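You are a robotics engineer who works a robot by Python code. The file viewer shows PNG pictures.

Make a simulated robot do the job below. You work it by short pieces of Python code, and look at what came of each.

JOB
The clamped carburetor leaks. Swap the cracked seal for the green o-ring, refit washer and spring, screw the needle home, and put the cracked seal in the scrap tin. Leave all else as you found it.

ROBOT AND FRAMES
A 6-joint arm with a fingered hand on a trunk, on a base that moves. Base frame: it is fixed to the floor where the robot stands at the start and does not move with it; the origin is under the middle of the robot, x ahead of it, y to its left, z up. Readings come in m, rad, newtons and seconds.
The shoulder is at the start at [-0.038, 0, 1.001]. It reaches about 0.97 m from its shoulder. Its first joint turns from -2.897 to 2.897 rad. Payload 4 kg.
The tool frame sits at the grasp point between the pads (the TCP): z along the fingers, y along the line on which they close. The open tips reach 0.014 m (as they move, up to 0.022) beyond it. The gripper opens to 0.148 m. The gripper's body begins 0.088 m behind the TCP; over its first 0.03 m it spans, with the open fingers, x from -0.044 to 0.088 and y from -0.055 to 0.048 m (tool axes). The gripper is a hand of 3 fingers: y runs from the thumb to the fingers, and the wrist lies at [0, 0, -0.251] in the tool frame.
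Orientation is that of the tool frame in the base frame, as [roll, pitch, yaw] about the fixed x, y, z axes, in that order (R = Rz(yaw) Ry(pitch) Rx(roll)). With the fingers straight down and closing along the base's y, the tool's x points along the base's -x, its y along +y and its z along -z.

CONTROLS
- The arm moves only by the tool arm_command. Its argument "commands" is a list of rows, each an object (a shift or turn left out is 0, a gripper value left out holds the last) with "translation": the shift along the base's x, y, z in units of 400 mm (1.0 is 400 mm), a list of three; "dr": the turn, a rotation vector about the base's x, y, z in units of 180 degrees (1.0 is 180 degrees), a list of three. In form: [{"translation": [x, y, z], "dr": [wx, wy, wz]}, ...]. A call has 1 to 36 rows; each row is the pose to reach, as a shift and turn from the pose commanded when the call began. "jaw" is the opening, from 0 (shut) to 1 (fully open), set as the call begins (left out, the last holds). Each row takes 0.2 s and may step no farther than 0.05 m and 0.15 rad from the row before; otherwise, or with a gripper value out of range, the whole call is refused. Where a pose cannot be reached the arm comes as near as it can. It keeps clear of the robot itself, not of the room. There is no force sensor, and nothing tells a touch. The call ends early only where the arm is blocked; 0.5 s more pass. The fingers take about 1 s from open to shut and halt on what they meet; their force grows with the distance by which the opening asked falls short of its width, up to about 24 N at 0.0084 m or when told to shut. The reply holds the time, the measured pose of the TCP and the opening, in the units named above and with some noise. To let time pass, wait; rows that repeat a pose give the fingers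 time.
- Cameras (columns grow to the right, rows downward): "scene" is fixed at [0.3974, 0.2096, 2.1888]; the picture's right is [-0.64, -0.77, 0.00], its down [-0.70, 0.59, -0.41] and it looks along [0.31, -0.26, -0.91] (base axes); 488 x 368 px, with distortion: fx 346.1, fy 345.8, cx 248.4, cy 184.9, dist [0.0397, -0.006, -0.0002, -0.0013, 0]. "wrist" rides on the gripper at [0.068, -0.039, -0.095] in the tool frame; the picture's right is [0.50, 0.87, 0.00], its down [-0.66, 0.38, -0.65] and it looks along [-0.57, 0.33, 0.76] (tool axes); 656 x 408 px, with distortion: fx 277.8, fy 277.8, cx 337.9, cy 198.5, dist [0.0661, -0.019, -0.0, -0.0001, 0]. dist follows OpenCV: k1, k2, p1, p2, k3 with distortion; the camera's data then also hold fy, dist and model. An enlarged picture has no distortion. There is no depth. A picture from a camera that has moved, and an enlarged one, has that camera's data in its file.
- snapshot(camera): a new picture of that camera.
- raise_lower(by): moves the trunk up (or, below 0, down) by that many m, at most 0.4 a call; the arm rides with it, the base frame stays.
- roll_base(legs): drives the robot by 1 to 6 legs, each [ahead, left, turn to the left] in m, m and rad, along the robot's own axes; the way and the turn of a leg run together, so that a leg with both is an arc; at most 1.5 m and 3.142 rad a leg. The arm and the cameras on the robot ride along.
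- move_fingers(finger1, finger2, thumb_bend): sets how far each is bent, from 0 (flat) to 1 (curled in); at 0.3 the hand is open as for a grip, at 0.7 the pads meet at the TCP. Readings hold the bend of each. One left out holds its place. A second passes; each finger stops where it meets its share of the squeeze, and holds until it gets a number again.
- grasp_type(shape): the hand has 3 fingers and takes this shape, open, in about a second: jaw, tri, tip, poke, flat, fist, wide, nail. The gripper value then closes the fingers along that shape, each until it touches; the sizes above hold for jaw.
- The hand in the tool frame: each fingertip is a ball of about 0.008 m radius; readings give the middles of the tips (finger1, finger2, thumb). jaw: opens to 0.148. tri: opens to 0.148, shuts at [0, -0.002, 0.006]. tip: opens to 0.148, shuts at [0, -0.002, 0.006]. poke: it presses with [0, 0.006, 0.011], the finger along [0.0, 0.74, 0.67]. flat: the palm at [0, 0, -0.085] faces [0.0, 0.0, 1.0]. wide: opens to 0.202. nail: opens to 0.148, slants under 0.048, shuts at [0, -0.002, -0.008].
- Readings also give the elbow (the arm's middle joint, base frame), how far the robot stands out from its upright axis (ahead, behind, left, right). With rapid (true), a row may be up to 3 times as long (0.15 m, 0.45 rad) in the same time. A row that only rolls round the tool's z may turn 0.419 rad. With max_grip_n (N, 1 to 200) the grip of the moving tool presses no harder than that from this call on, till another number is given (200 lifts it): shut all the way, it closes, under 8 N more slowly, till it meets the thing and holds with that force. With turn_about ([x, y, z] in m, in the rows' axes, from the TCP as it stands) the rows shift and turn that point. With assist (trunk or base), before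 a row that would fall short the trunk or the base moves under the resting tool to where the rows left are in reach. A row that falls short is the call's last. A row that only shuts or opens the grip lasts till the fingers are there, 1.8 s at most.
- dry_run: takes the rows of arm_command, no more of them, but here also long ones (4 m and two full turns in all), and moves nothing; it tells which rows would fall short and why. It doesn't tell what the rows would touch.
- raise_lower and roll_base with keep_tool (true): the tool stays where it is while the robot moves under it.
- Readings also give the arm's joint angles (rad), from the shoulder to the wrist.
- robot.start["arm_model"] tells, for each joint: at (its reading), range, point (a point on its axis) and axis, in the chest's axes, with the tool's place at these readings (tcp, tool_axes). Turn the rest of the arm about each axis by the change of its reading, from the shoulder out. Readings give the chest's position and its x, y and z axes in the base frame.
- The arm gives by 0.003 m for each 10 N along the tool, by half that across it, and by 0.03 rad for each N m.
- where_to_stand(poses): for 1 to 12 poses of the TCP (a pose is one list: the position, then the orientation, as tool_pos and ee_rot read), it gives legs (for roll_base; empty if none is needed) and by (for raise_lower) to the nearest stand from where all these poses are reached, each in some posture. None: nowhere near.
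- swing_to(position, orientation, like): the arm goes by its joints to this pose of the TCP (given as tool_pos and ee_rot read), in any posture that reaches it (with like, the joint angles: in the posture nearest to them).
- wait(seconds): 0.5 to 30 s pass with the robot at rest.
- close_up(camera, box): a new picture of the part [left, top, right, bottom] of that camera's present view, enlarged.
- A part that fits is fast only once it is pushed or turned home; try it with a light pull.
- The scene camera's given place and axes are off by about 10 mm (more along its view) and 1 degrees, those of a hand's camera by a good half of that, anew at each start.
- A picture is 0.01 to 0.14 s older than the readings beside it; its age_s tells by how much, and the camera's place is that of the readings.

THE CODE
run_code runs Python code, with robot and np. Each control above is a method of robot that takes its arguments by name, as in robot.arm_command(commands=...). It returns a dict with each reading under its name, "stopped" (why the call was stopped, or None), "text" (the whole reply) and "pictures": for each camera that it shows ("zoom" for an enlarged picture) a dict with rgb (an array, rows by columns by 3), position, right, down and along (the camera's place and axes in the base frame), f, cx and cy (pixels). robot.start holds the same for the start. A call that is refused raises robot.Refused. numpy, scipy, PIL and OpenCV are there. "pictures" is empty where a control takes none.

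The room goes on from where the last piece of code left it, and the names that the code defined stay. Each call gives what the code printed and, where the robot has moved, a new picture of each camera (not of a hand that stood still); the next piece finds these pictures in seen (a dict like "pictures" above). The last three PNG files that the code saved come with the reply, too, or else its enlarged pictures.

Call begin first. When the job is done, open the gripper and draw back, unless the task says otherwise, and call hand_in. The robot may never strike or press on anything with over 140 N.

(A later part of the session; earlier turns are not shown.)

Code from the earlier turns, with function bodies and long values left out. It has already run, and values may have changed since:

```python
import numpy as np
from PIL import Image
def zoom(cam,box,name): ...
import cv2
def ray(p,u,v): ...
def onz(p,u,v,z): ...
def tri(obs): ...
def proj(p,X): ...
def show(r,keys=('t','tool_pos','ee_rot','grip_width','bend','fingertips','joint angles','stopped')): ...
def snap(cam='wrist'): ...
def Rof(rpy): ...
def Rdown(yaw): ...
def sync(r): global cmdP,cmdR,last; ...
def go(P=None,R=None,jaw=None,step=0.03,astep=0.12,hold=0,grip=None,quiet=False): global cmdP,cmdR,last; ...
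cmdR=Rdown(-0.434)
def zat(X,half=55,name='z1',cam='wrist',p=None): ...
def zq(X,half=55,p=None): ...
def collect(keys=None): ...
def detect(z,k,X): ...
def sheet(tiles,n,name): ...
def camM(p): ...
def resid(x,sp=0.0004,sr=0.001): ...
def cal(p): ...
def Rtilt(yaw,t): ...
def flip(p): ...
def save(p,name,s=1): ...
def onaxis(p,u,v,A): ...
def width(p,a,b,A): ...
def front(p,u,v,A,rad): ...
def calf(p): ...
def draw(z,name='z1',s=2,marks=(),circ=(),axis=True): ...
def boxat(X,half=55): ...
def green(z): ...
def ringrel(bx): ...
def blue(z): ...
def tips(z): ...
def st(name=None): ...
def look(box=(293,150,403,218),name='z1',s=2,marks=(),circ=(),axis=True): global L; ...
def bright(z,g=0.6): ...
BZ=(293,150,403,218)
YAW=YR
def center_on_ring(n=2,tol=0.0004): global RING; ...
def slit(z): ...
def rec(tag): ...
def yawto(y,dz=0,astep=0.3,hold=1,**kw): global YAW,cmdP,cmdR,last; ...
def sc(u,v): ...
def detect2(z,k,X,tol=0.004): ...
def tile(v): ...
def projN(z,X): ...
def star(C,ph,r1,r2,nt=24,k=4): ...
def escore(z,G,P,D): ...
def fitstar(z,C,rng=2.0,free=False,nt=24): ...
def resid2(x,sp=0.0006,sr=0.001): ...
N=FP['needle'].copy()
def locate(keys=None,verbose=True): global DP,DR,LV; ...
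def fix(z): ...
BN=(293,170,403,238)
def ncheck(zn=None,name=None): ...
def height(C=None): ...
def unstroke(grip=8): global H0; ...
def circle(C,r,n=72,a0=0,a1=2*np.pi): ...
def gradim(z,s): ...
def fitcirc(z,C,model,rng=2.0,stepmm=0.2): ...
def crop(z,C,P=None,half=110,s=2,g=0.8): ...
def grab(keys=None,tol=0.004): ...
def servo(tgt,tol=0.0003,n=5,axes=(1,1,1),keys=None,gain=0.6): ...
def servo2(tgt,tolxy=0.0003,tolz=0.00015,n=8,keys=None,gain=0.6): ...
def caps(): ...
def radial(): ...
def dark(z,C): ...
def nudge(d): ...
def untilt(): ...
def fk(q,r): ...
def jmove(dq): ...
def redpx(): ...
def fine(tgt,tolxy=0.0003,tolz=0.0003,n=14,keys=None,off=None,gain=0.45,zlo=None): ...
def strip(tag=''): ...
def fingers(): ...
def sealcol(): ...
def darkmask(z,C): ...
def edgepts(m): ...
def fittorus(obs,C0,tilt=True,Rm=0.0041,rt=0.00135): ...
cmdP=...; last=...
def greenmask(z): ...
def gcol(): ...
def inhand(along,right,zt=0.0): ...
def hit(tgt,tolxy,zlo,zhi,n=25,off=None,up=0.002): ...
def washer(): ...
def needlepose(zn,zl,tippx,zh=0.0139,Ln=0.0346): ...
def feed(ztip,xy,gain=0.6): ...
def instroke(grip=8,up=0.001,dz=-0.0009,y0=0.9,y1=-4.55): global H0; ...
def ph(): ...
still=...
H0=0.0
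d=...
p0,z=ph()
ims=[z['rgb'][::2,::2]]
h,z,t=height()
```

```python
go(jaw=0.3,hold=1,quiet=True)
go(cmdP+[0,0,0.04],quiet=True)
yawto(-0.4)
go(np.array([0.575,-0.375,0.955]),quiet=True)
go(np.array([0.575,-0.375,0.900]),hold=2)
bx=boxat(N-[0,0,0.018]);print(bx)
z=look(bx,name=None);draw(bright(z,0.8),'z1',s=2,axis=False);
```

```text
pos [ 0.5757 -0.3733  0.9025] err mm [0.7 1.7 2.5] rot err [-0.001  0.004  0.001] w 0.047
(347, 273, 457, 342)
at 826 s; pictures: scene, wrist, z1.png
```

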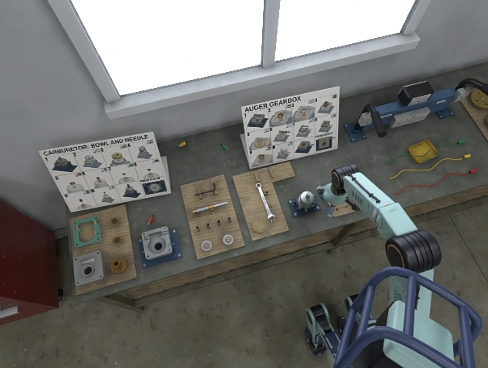

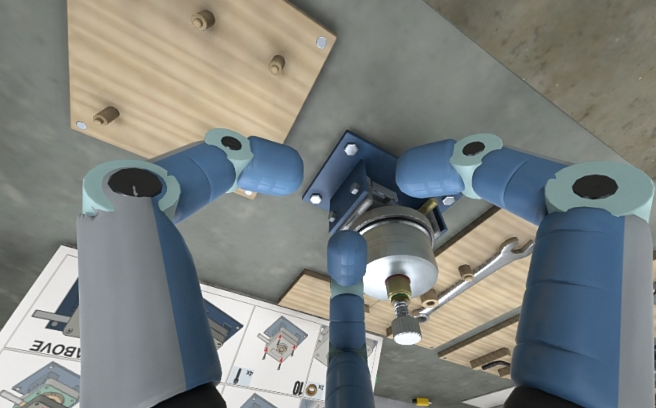

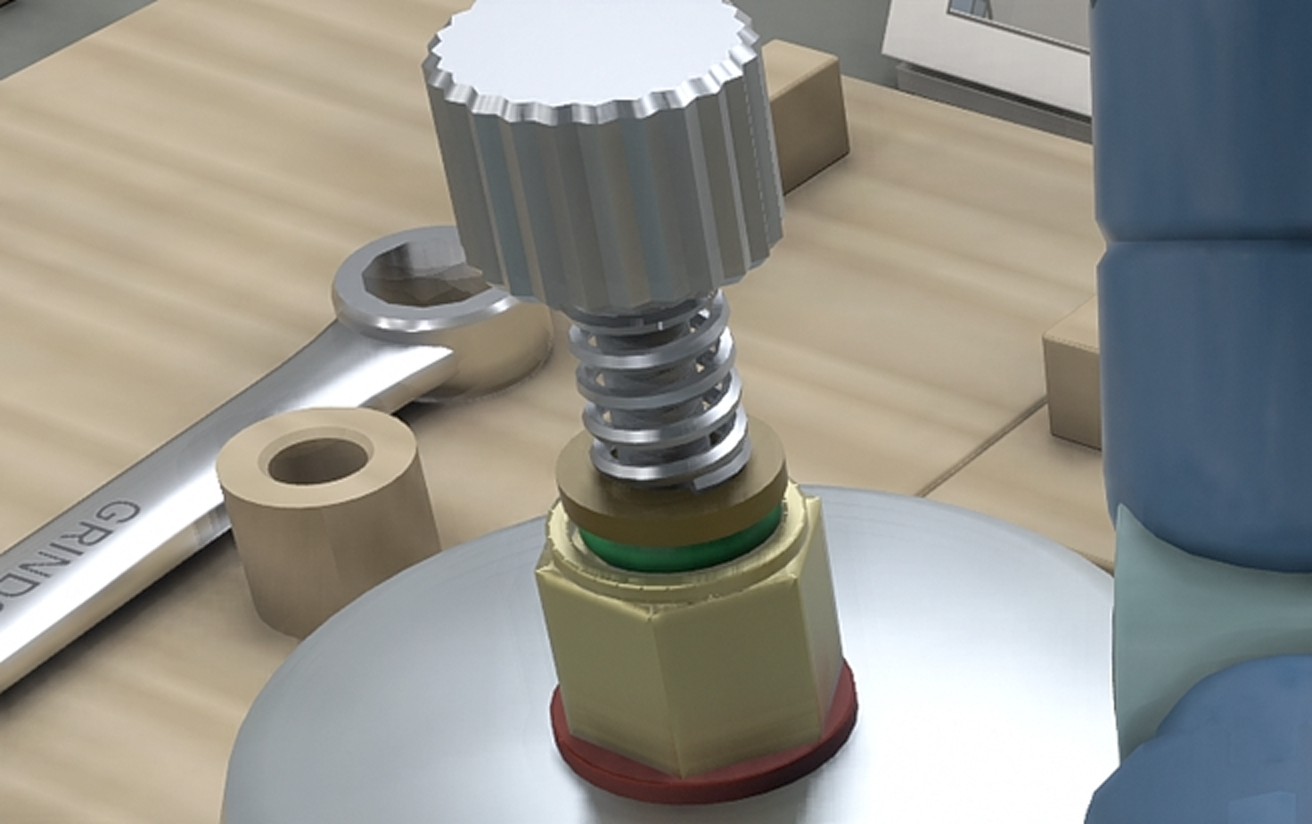

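```python
go(np.array([0.565,-0.385,0.98]),quiet=True)
go(np.array([0.47,-0.62,1.02]),Rdown(-1.6),hold=1)
YAW=-1.6
print(last['text'])
zoom('scene',[370,100,488,210],'z1')
zoom('scene',[280,200,488,368],'z2')
print(robot.where_to_stand(poses=[[0.517,-0.498,0.818]+list(Rdown(-0.4).as_euler('xyz')),[0.495,-0.92,0.83]+list(Rdown(-1.2).as_euler('xyz'))])['text'])
```

```text
pos [ 0.4723 -0.6201  1.0208] err mm [ 2.3 -0.1  0.8] rot err [ 0.005 -0.001 -0.001] w 0.047
t: 829.2
tool_pos: [0.4723, -0.6201, 1.0208]
ee_rot: [-3.142, -0.005, 1.541]
grip_width: 0.047
shape: nail
bend: [0.62, 0.62, 0.5]
fingertips: [[0.0259, 0.0145, -0.0092], [-0.0261, 0.015, -0.007], [-0.0004, -0.0311, -0.0084]]
joint angles: [0.48, 0.415, 0.0, 1.138, 0.096, 1.415, -0.892]
elbow: [0.2567, -0.3487, 1.29]
joints allow a turn about the tool's z of: [3.84, -2.094]
trunk travel left (down, up): [-0.15, 0.167]
robot x, y, heading: [0.1246, -0.188, -0.435]
stands out: [0.566, 0.316, 0.363, 0.299]
chest position: [0.0621, -0.1615, 1.007]
chest axes: [[0.8896, -0.4125, -0.196], [0.4206, 0.9072, -0.0002], [0.1779, -0.0822, 0.9806]]
legs: [[0.15, -0.3, 0.0]]
by: 0.0
at 829 s; pictures: scene, wrist, z1.png, z2.png
```

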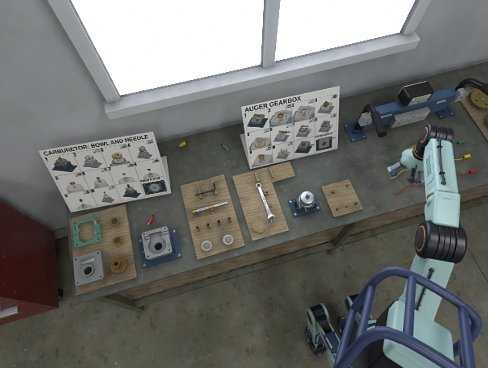

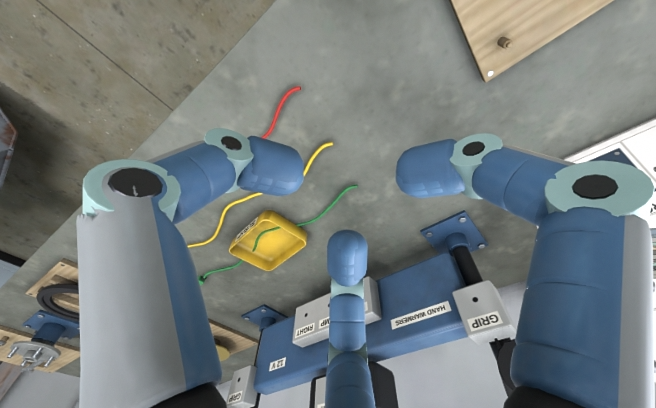

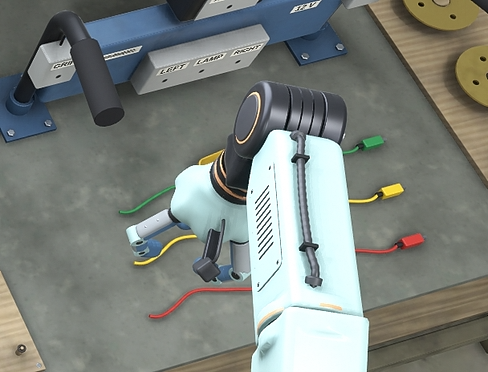

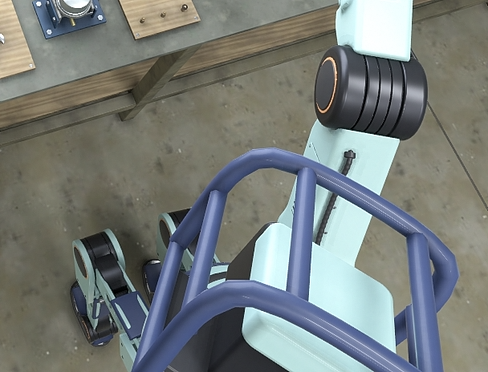

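```python
pw=cal(snap());PW1=pw
for u in [(16,130),(5,180),(0,105),(15,160)]:
    print(u,onz(pw,u[0],u[1],0.0),onz(pw,u[0],u[1],0.2))
for u in [(266,211),(308,236),(270,270),(229,251)]:
    print('tin',u,onz(pw,u[0],u[1],0.82))
zt1=cal(robot.close_up(camera='wrist',box=[213,205,323,274])['pictures']['zoom']);Image.fromarray(zt1['rgb']).save('z1.png')
go(np.array([0.40,-0.60,1.05]),Rdown(-2.6),hold=1);YAW=-2.6
PW2=cal(snap())
```

```text
(16, 130) [-0.4762 -1.7105  0.    ] [-0.3145 -1.5034  0.2   ]
(5, 180) [-0.5609 -2.0559  0.    ] [-0.384  -1.7871  0.2   ]
(0, 105) [-0.5129 -1.6079  0.    ] [-0.3446 -1.4191  0.2   ]
(15, 160) [-0.5032 -1.8951  0.    ] [-0.3366 -1.655   0.2   ]
tin (266, 211) [ 0.4714 -0.8493  0.82  ]
tin (308, 236) [ 0.5486 -0.87    0.82  ]
tin (270, 270) [ 0.5266 -0.9856  0.82  ]
tin (229, 251) [ 0.4482 -0.9663  0.82  ]
pos [ 0.3994 -0.6014  1.0502] err mm [-0.6 -1.4  0.2] rot err [-0.    -0.006  0.002] w 0.047
at 831 s; pictures: scene, wrist, z1.png
```

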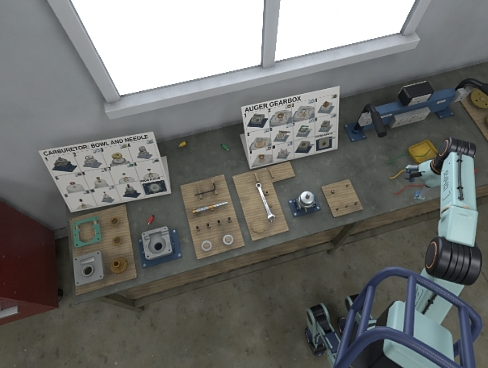

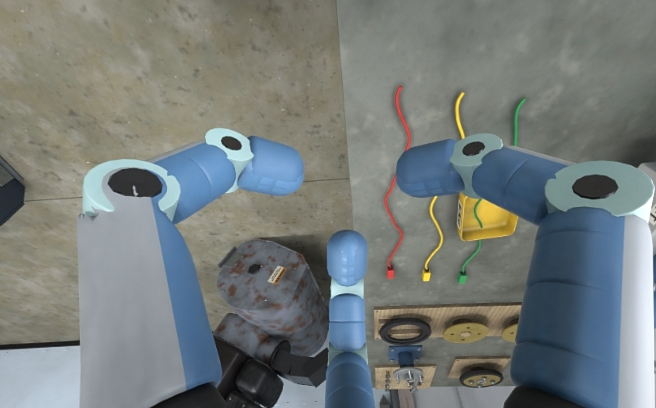

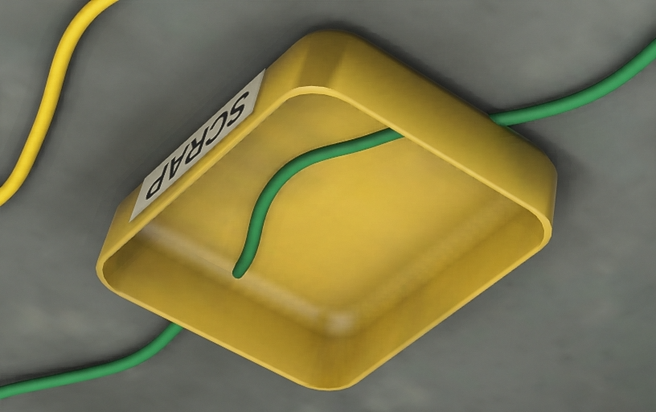

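```python
E=np.array([onz(PW2,u[0],u[1],0.80) for u in [(337,2),(344,130),(351,222),(372,380)]]);print(E)
d=E[0]-E[-1];print('edge dir',np.arctan2(d[1],d[0])-np.pi/2)
h=-0.435;a=np.array([np.cos(h),np.sin(h)]);l=np.array([-np.sin(h),np.cos(h)]);B0=np.array([0.1246,-0.188])
for e in E: print('ahead',(e[:2]-B0)@a,'left',(e[:2]-B0)@l)
go(np.array([0.50,-0.40,1.05]),Rdown(-0.9),hold=1);YAW=-0.9
print(last['text'])
zoom('scene',[335,70,488,190],'z1')
```

```text
[[ 0.4163 -0.5627  0.8   ]
 [ 0.3578 -0.6891  0.8   ]
 [ 0.2857 -0.8527  0.8   ]
 [-0.0131 -1.6076  0.8   ]]
edge dir -0.38996452277566185
ahead 0.4224415788491611 left -0.21692093895212233
ahead 0.4226573959417248 left -0.3561591066896536
ahead 0.42620950970440363 left -0.5348650941360392
ahead 0.47329765178176547 left -1.3454020702193337
pos [ 0.4999 -0.3993  1.0507] err mm [-0.1  0.7  0.7] rot err [-0.006  0.005  0.005] w 0.047
t: 834.6
tool_pos: [0.4999, -0.3993, 1.0507]
ee_rot: [-3.134, 0.001, 2.247]
grip_width: 0.047
shape: nail
bend: [0.62, 0.62, 0.5]
fingertips: [[0.0259, 0.0145, -0.0092], [-0.0261, 0.015, -0.007], [-0.0004, -0.0311, -0.0084]]
joint angles: [0.072, 0.044, 0.0, 1.597, 0.009, 1.306, -1.183]
elbow: [0.2007, -0.23, 1.3534]
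joints allow a turn about the tool's z of: [4.189, -1.745]
trunk travel left (down, up): [-0.15, 0.167]
robot x, y, heading: [0.1247, -0.1881, -0.435]
stands out: [0.51, 0.316, 0.362, 0.26]
chest position: [0.0621, -0.1617, 1.007]
chest axes: [[0.8896, -0.4125, -0.1961], [0.4207, 0.9072, -0.0001], [0.1779, -0.0824, 0.9806]]
at 835 s; pictures: scene, wrist, z1.png
```

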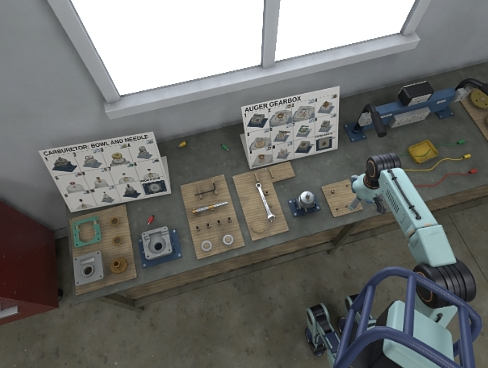

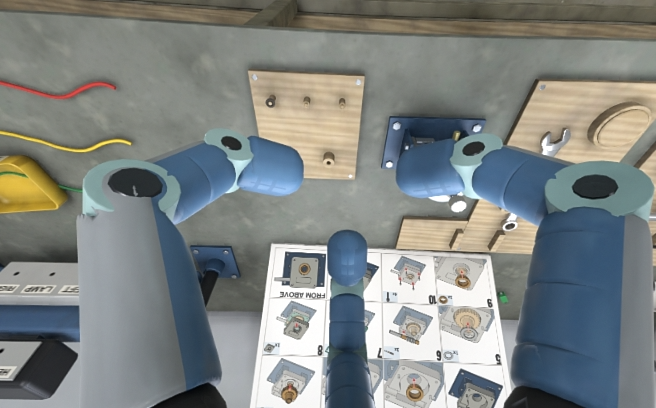

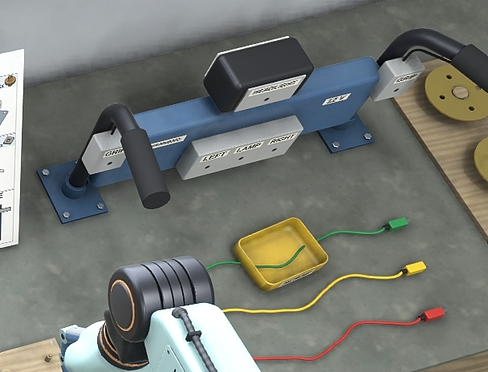

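```python
sc=seen['scene']
for zz in [0.95,1.0,1.05,1.1,1.15]:
    X=onz(sc,383.6,132.7,zz);print(zz,X,'ahead',(X[:2]-B0)@a)
go(np.array([0.46,-0.38,1.05]),hold=1)
r=robot.roll_base(legs=[[0.0,-0.33,0.0]]);print(r['text']);sync(r)
```

```text
0.95 [ 0.6412 -0.7345  0.95  ] ahead 0.6988184222665883
1.0 [ 0.6314 -0.6964  1.    ] ahead 0.6738354932098113
1.05 [ 0.6215 -0.6583  1.05  ] ahead 0.6488525641530343
1.1 [ 0.6117 -0.6202  1.1   ] ahead 0.6238696350962573
1.15 [ 0.6019 -0.5821  1.15  ] ahead 0.5988867060394802
pos [ 0.4605 -0.3784  1.0515] err mm [0.5 1.6 1.5] rot err [-0.004  0.002  0.003] w 0.047
t: 838.9
tool_pos: [0.3208, -0.679, 1.0524]
ee_rot: [-3.137, -0.001, 2.24]
grip_width: 0.047
shape: nail
bend: [0.62, 0.62, 0.5]
fingertips: [[0.0259, 0.0145, -0.0092], [-0.0261, 0.015, -0.007], [-0.0004, -0.0311, -0.0084]]
joint angles: [0.079, -0.073, 0.0, 1.745, 0.012, 1.274, -1.189]
elbow: [0.0234, -0.506, 1.3703]
trunk travel left (down, up): [-0.15, 0.167]
robot x, y, heading: [-0.0174, -0.4857, -0.436]
stands out: [0.466, 0.316, 0.362, 0.26]
chest position: [-0.0769, -0.4595, 1.0063]
chest axes: [[0.8884, -0.4152, -0.196], [0.4235, 0.9059, 0.0003], [0.1774, -0.0833, 0.9806]]
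at 839 s; pictures: scene, wrist
```

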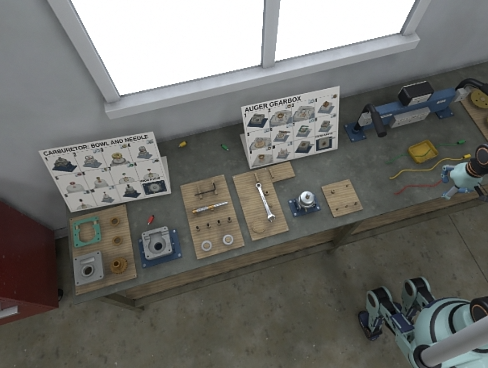

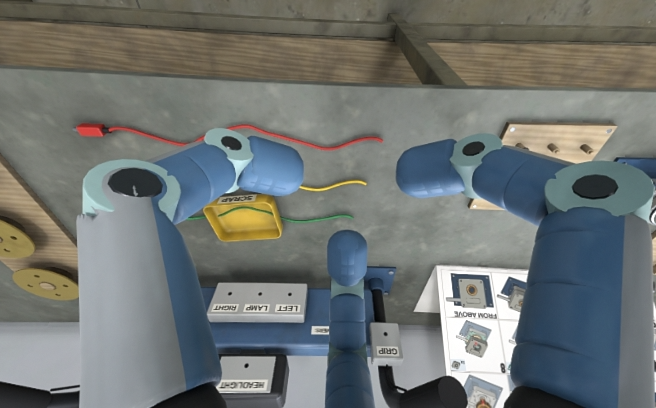

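```python
PW3=cal(snap())
B0=np.array(r['robot_xy_heading'][:2]) if 'robot_xy_heading' in r else np.array([-0.0174,-0.4857])
for zz in [1.0,1.02,1.05,1.08,1.1]:
    print(zz,onz(PW3,452,393,zz))
zt2=cal(robot.close_up(camera='wrist',box=[190,180,300,248])['pictures']['zoom']);Image.fromarray(zt2['rgb']).save('z2.png')
def rowsto(P,R): return [{"translation":list((np.array(P)-cmdP)/0.4),"dr":list((R*cmdR.inv()).as_rotvec()/np.pi)}]
print(robot.dry_run(commands=rowsto([0.517,-0.498,0.95],Rdown(-0.4))+rowsto([0.517,-0.498,0.818],Rdown(-0.4))+rowsto([0.43,-0.70,0.87],Rdown(-0.9))+rowsto([0.495,-0.915,0.87],Rdown(-0.9))+rowsto([0.495,-0.915,0.825],Rdown(-0.9)))['text'])
```

```text
1.0 [ 0.8219 -0.679   1.    ]
1.02 [ 0.7443 -0.6755  1.02  ]
1.05 [ 0.6278 -0.6704  1.05  ]
1.08 [ 0.5114 -0.6652  1.08  ]
1.1 [ 0.4338 -0.6618  1.1   ]
every row is in reach
fingertips at the last pose, as now bent (base frame): [[0.491, -0.884, 0.833], [0.524, -0.925, 0.832], [0.472, -0.933, 0.832]]
at 839 s; pictures: scene, wrist, z2.png
```

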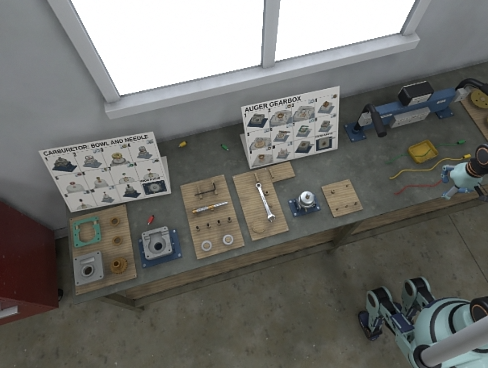

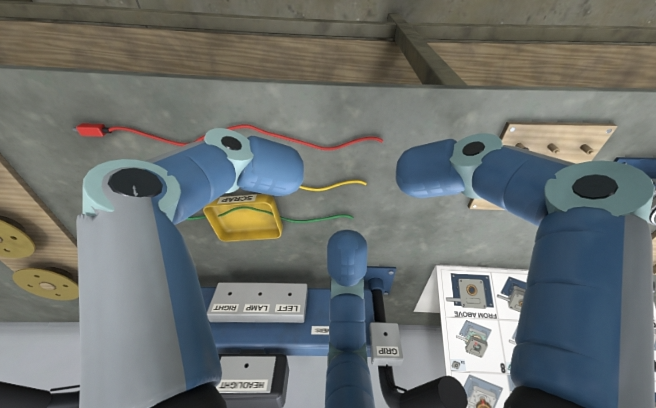

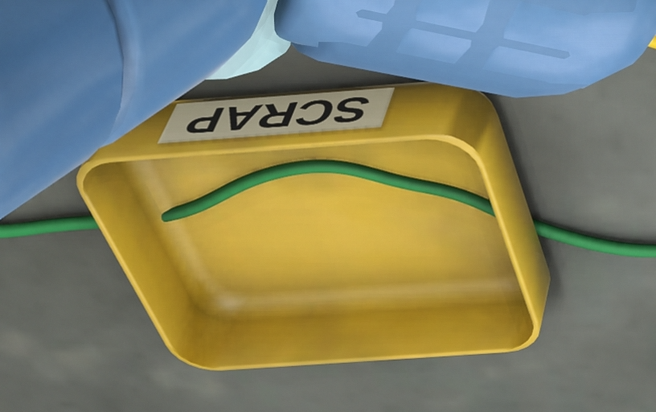

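```python
Cs=[]
for u1,u2 in [((315,87),(465,143)),((551,230),(535,345)),((335,390),(193,366)),((97,272),(80,172))]:
    X,e=tri([(zt1,*u1),(zt2,*u2)]);print(X,np.round(e,4));Cs.append(X)
TIN=np.mean(Cs,0);print('TIN',TIN)
go(np.array([0.44,-0.53,0.98]),Rdown(-0.4),quiet=True);YAW=-0.4
go(np.array([0.517,-0.498,0.90]),quiet=True)
go(np.array([0.517,-0.498,0.86]),jaw=0.2,hold=2)
z=look(boxat(np.array([0.5166,-0.4981,0.8239])),name='z1',circ=[((0.5166,-0.4981,0.8239),0.0055)])
```

```text
[ 0.477  -0.8622  0.8232] [0.0005 0.0005]
[ 0.551  -0.8822  0.825 ] [0.0003 0.0003]
[ 0.5249 -0.9821  0.8234] [0.0006 0.0006]
[ 0.448  -0.9604  0.8244] [0.0002 0.0002]
TIN [ 0.5002 -0.9217  0.824 ]
pos [ 0.5159 -0.4979  0.86  ] err mm [-1.1  0.1  0. ] rot err [ 0.     0.002 -0.004] w 0.0282
at 844 s; pictures: scene, wrist, z1.png
```

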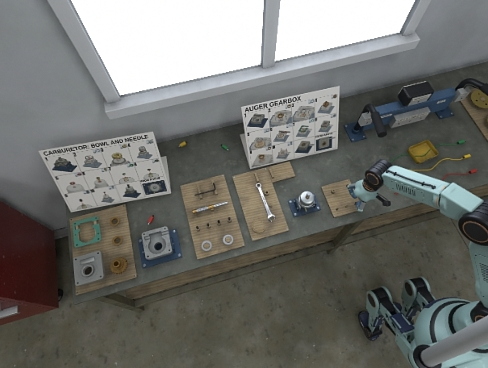

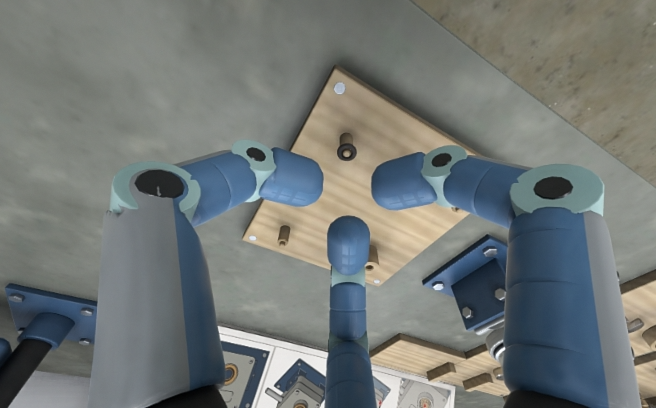

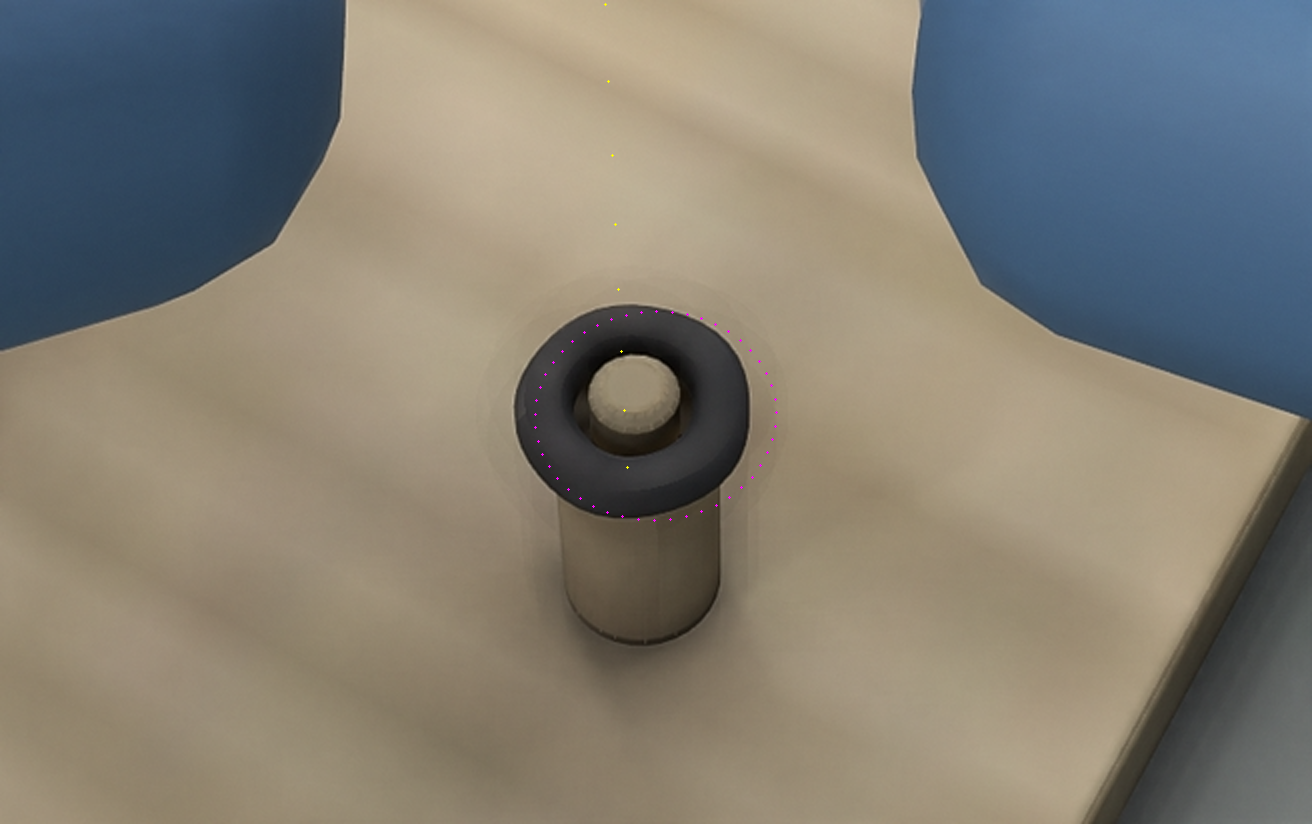

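```python
X,e=tri([(PW3,260,293),(sc,410.6,123.6)]);print('block',X,e,'ahead',(X[:2]-B0)@a,'tin ahead',(TIN[:2]-B0)@a)
X,e=tri([(PW3,248,388),(sc,418.4,101.2)]);print('lamp',X,e,'ahead',(X[:2]-B0)@a)
go(jaw=0.08,hold=1,quiet=True)
go(np.array([0.43,-0.68,0.87]),Rdown(-0.7),quiet=True);print(last['text'])
go(np.array([0.45,-0.89,0.87]),Rdown(-0.9),hold=1);YAW=-0.9;print(last['text'])
zoom('scene',[335,70,488,190],'z1')
```

```text
block [ 0.609  -0.9313  0.8795] [0.012212630671544891, 0.01221263067154503] ahead 0.7558878515363674 tin ahead 0.6531443497501354
lamp [ 0.6364 -0.9312  1.01  ] [0.013247850123653268, 0.013247850123653324] ahead 0.7806261159225192
t: 847.0
tool_pos: [0.4297, -0.6799, 0.8716]
ee_rot: [3.14, -0.004, 2.441]
grip_width: 0.0108
shape: nail
bend: [0.72, 0.72, 0.6]
fingertips: [[0.0123, 0.0066, -0.0083], [-0.0111, 0.0062, -0.0075], [0.001, -0.0139, -0.0079]]
joint angles: [-0.03, 0.346, 0.0, 1.681, -0.005, 0.922, -1.276]
elbow: [0.1548, -0.5643, 1.304]
joints allow a turn about the tool's z of: [4.189, -1.745]
trunk travel left (down, up): [-0.15, 0.167]
robot x, y, heading: [-0.0173, -0.4855, -0.434]
stands out: [0.553, 0.316, 0.362, 0.26]
chest position: [-0.077, -0.4588, 1.0078]
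chest axes: [[0.8884, -0.4152, -0.196], [0.4234, 0.9059, -0.0001], [0.1776, -0.0829, 0.9806]]
pos [ 0.4492 -0.8903  0.8709] err mm [-0.8 -0.3  0.9] rot err [ 0.003 -0.002  0.003] w 0.0108
t: 849.1
tool_pos: [0.4492, -0.8903, 0.8709]
ee_rot: [3.138, -0.001, 2.245]
grip_width: 0.0108
shape: nail
bend: [0.72, 0.72, 0.6]
fingertips: [[0.0123, 0.0066, -0.0083], [-0.0111, 0.0062, -0.0075], [0.001, -0.0139, -0.0079]]
joint angles: [0.278, 0.705, 0.0, 1.026, 0.061, 1.222, -1.405]
elbow: [0.1951, -0.6695, 1.2013]
joints allow a turn about the tool's z of: [4.363, -1.571]
trunk travel left (down, up): [-0.15, 0.167]
robot x, y, heading: [-0.0173, -0.4855, -0.436]
stands out: [0.661, 0.316, 0.362, 0.26]
chest position: [-0.0772, -0.4586, 1.0078]
chest axes: [[0.8884, -0.4153, -0.1958], [0.4234, 0.9059, -0.0001], [0.1774, -0.0828, 0.9806]]
at 849 s; pictures: scene, wrist, z1.png
```

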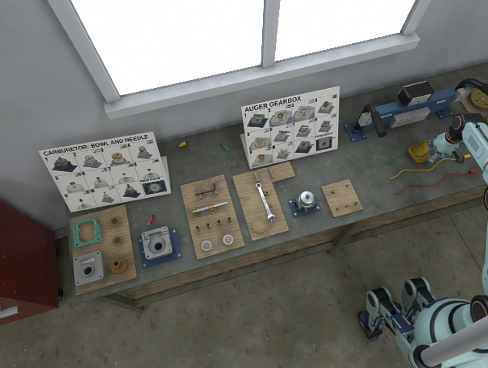

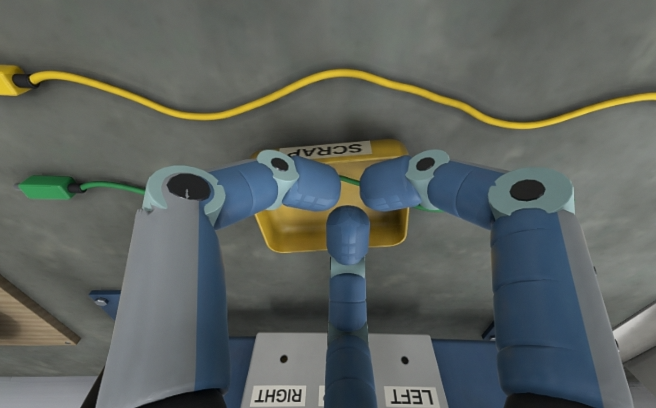

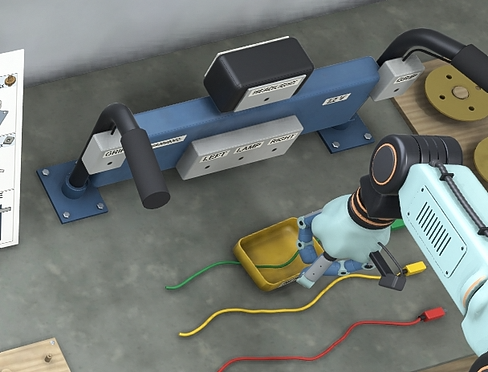

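```python
PW4=cal(snap())
for u1,u2 in [((217,283),(257,333)),((306,284),(432,333)),((230,293),(283,359)),((290,294),(404,360))]:
    X,e=tri([(PW3,*u1),(PW4,*u2)]);print(X,np.round(e,4),'ahead',(X[:2]-B0)@a)
for u in [(271,251),(407,244),(402,152)]:
    print(onz(PW4,*u,0.824))
# wire inside the tin
for u in [(240,270),(262,200),(300,163),(395,135)]:
    X=onz(zt1,*u,0.803);print('wire',X,'rel ahead',(X-TIN)[:2]@a,'left',(X-TIN)[:2]@l)
go(np.array([0.43,-0.68,0.87]),Rdown(-0.7),quiet=True)
go(np.array([0.5166,-0.4981,0.86]),Rdown(-0.4),quiet=True);YAW=-0.4
go(np.array([0.5166,-0.4981,0.836]),jaw=0.15,hold=2)
t,Rt=locate();z=fix(look(BZ,name=None));draw(z,'z1',circ=[((0.5166,-0.4981,0.8239),0.0055)]);
```

```text
[ 0.5967 -1.0351  0.8509] [0.0007 0.0007] ahead 0.7884798017482163
[ 0.6637 -0.8831  0.8485] [0.0015 0.0015] ahead 0.7851346904581263
[ 0.6104 -1.0105  0.8705] [0.0008 0.0008] ahead 0.7904344534077706
[ 0.6577 -0.9121  0.8684] [0.0005 0.0005] ahead 0.7919059924820235
[ 0.5233 -0.9836  0.824 ]
[ 0.5546 -0.8784  0.824 ]
[ 0.4696 -0.8636  0.824 ]
wire [ 0.4865 -0.9685  0.803 ] rel ahead 0.007275169204295411 left -0.048219707114067874
wire [ 0.4824 -0.9349  0.803 ] rel ahead -0.010597202876846318 left -0.019534277319218946
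wire [ 0.4868 -0.9148  0.803 ] rel ahead -0.015076036605738957 left 0.0006250719639438106
wire [ 0.5061 -0.8913  0.803 ] rel ahead -0.007500787365479292 left 0.029986206141507488
pos [ 0.5184 -0.4977  0.8357] err mm [ 1.8  0.4 -0.3] rot err [ 0.    -0.003 -0.001] w 0.0215
  fix tcp [ 518.35 -498.02  835.34] sd [0.07 0.04 0.18] tilt [ 5.2 -0.4] ['hC', 'sA', 'sC', 'sD'] res 1.0
at 854 s; pictures: scene, wrist, z1.png
```

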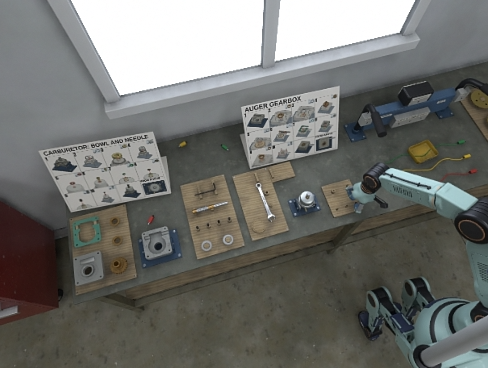

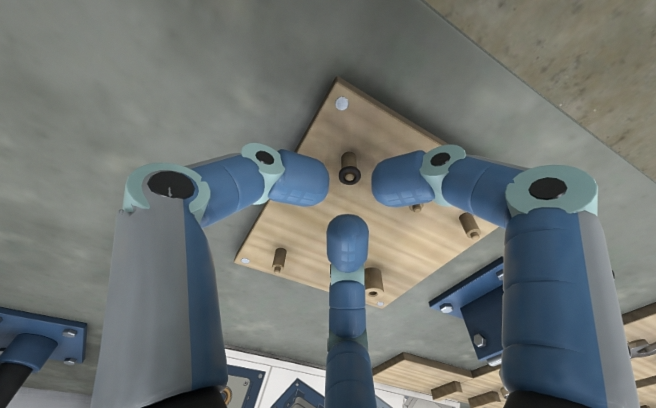

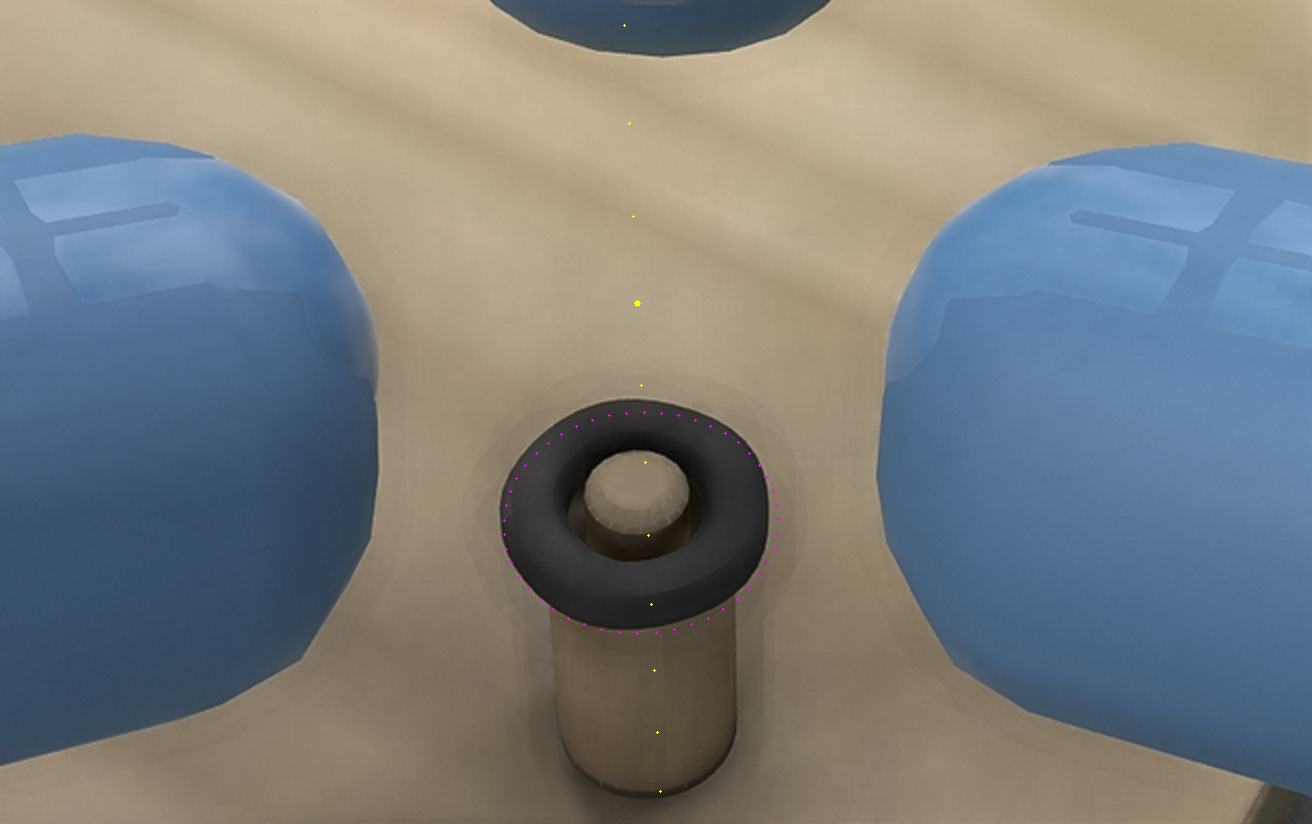

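```python
C=np.array([0.5168,-0.4979,0.8239])
go(cmdP+(np.array([C[0],C[1],0.826])-t),step=0.004,hold=1,quiet=True)
t,Rt,ok=fine([C[0],C[1],0.8178],tolxy=0.0005,tolz=0.0005,n=10)
ims=[];strip('open')
go(jaw=0.0,grip=5,hold=5);strip('shut');print(last['grip_width'],last['fingertips'])
draw(bright(look(BZ,name=None),0.6),'z1',axis=True)
sheet(ims,2,'a')
```

```text
[ 0.32 -0.18 -8.67];  [ 0.05 -0.78 -0.36];  [ 0.36 -0.35 -0.2 ];  [ 0.47 -0.29 -0.25];  [ 0.48 -0.31 -0.23];  [ 0.48 -0.31 -0.26];  [-0.25  0.43 -0.2 ];  [-0.28  0.37 -0.23]; OK 5
pos [ 0.5166 -0.4985  0.8175] err mm [ 0.7  0.3 -0.4] rot err [-0.    -0.005 -0.001] w 0.0076
0.0076 [[0.0099, 0.005, -0.0073], [-0.0092, 0.006, -0.009], [0.0, -0.0115, -0.0089]]
at 861 s; pictures: scene, wrist, z1.png, a.png
```

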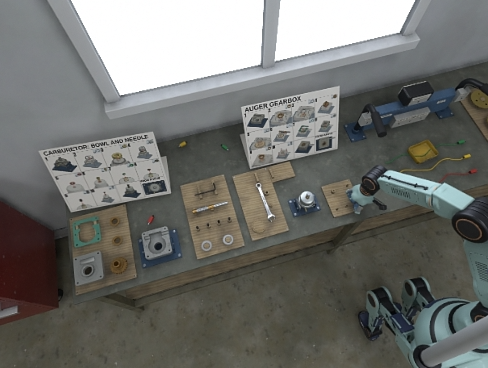

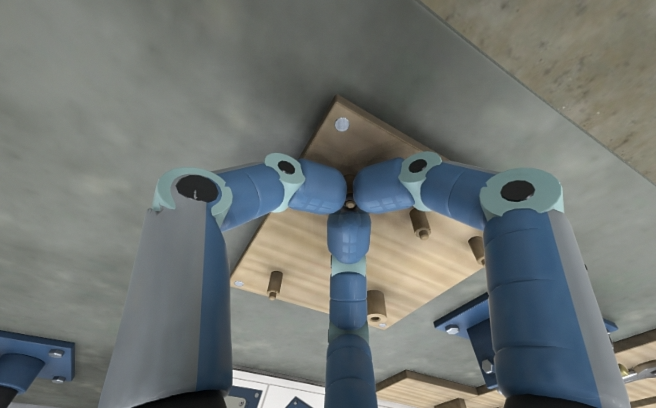

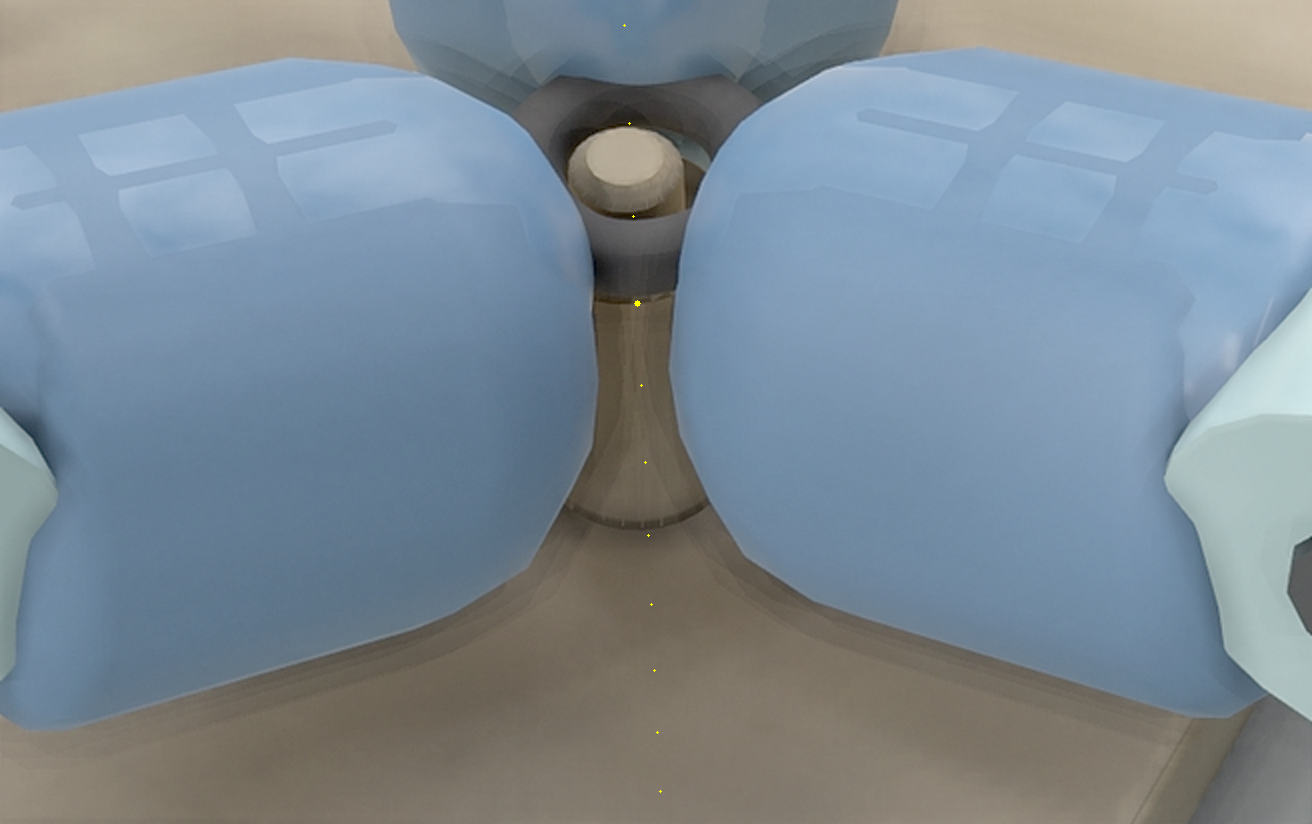

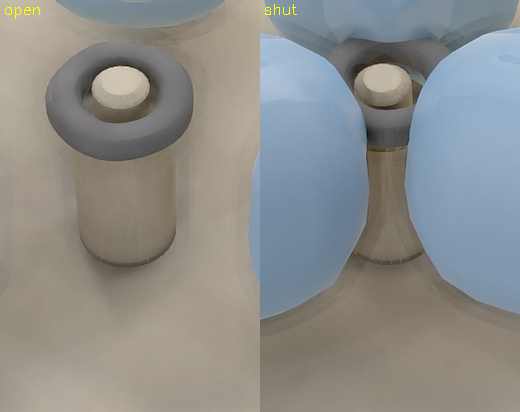

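```python
ims=[]
for k in range(4):
    go(cmdP+[0,0,0.003],step=0.0015,hold=1,quiet=True);strip(f'{cmdP[2]*1000:.0f} w{last["grip_width"]}')
for k in range(4):
    r=robot.wait(seconds=2.5);strip(f'wait w{r["grip_width"]}')
sheet(ims,4,'a')
```

```text
at 874 s; pictures: scene, wrist, a.png
```

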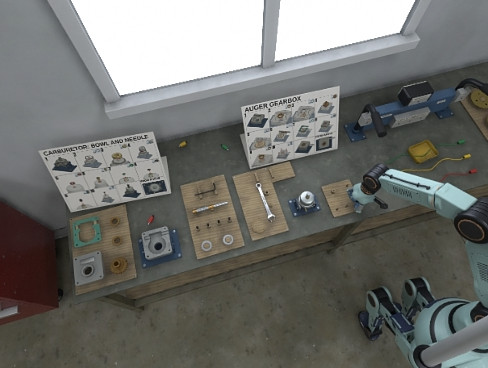

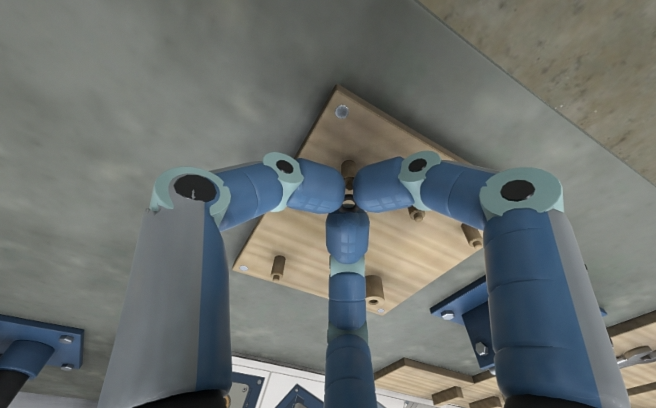

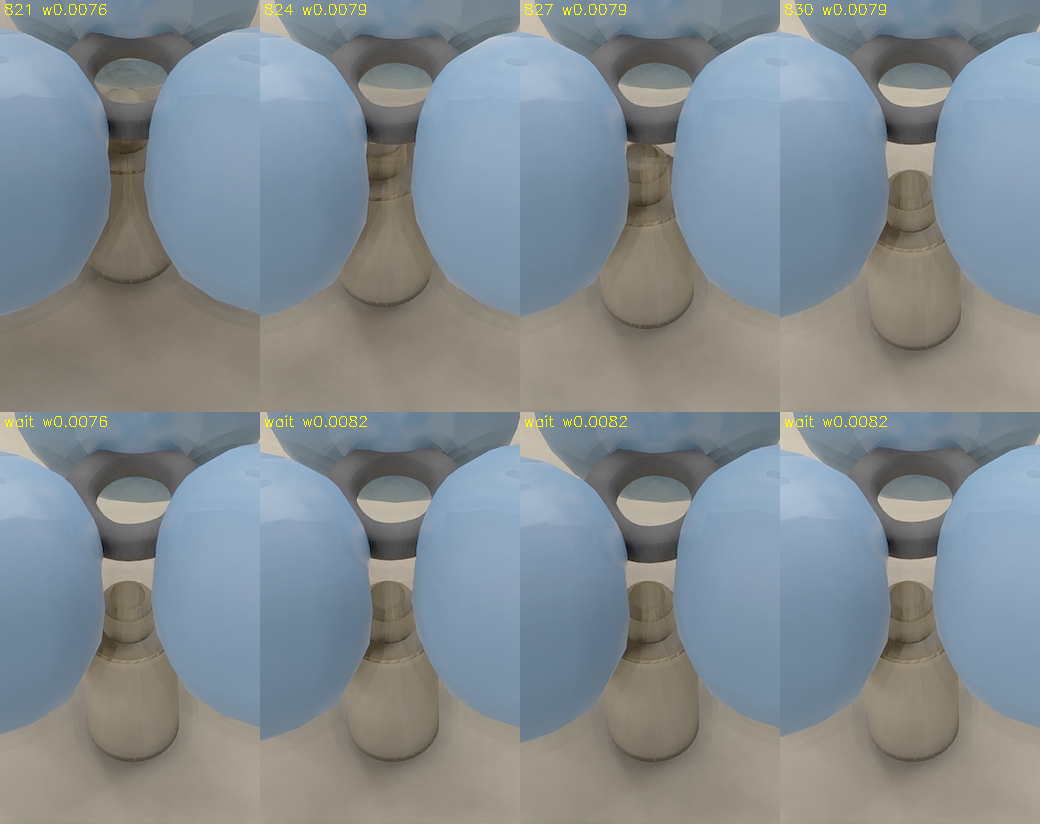

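```python
ims=[]
go(cmdP+[0,0,0.025],step=0.008,quiet=True);strip('up')
go(np.array([0.46,-0.68,0.856]),Rdown(-0.7),step=0.022,quiet=True);strip('mid')
REL=TIN.copy();REL[:2]+=0.008*a
go(np.array([0.475,-0.87,0.856]),Rdown(-0.9),step=0.022,quiet=True);YAW=-0.9;strip('near')
go(np.array([REL[0],REL[1],0.850]),step=0.015,hold=1);strip('over')
sheet(ims,4,'a')
p=cal(snap());im=cv2.resize(p['rgb'],None,fx=2,fy=2)
for X in Cs+[np.array([REL[0],REL[1],0.802])]: cv2.drawMarker(im,tuple(int(c*2) for c in proj(p,X)),(255,0,0),cv2.MARKER_CROSS,14,2)
Image.fromarray(im).save('z1.png')
zoom('scene',[385,115,465,175],'z2')
```

```text
pos [ 0.5058 -0.9234  0.8485] err mm [-1.7  1.7 -1.5] rot err [-0.004  0.003  0.001] w 0.0085
at 881 s; pictures: scene, wrist, a.png, z1.png, z2.png
```

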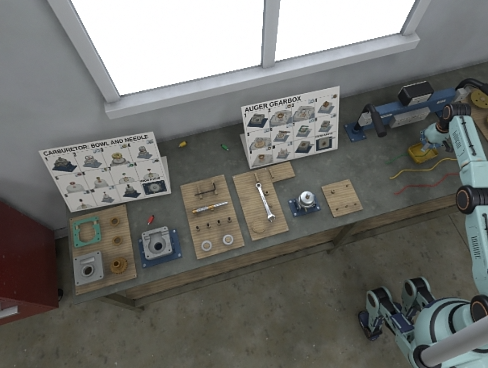

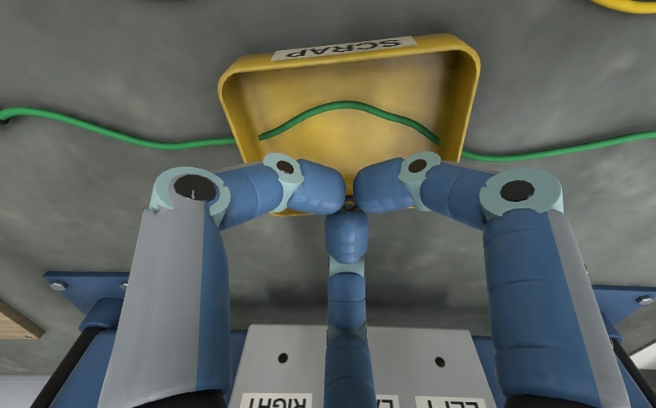

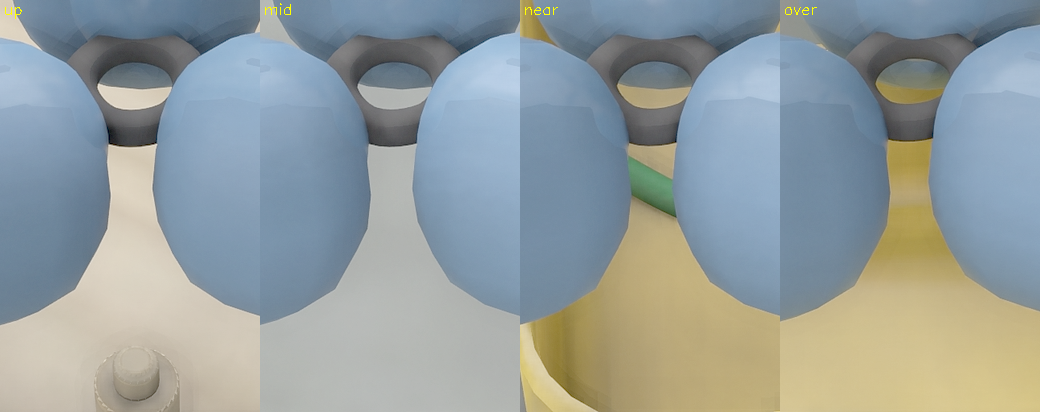

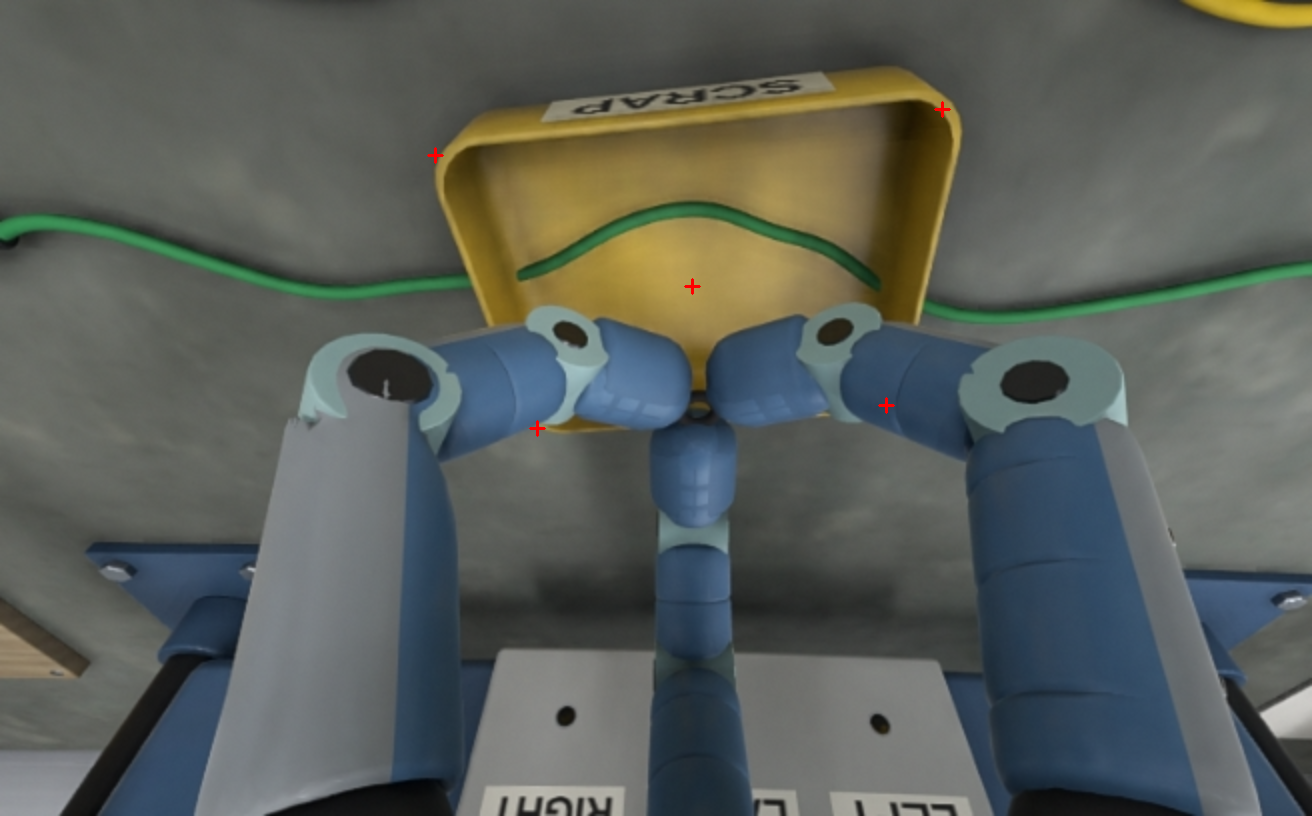

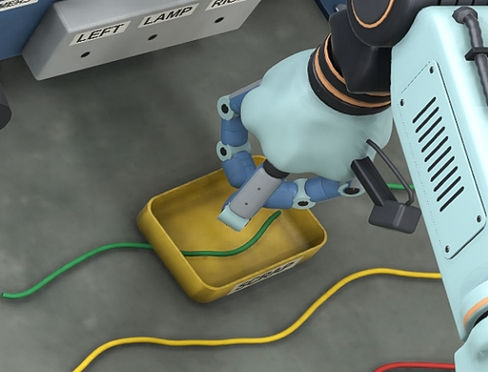

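```python
REL=TIN.copy();REL[:2]+=0.003*a
ims=[]
go(np.array([REL[0],REL[1],0.819]),step=0.008,hold=2);strip('low')
go(jaw=0.13,hold=4);strip('open')
go(cmdP+[0,0,0.04],step=0.01,hold=1,quiet=True);strip('up')
sheet(ims,3,'a')
zoom('wrist',[200,20,500,207],'z1')
```

```text
pos [ 0.5033 -0.9232  0.8199] err mm [ 0.4 -0.2  0.9] rot err [-0.008 -0.     0.   ] w 0.0087
pos [ 0.5031 -0.923   0.8196] err mm [ 0.2 -0.   0.6] rot err [-0.007  0.     0.   ] w 0.0186
at 886 s; pictures: scene, wrist, a.png, z1.png
```

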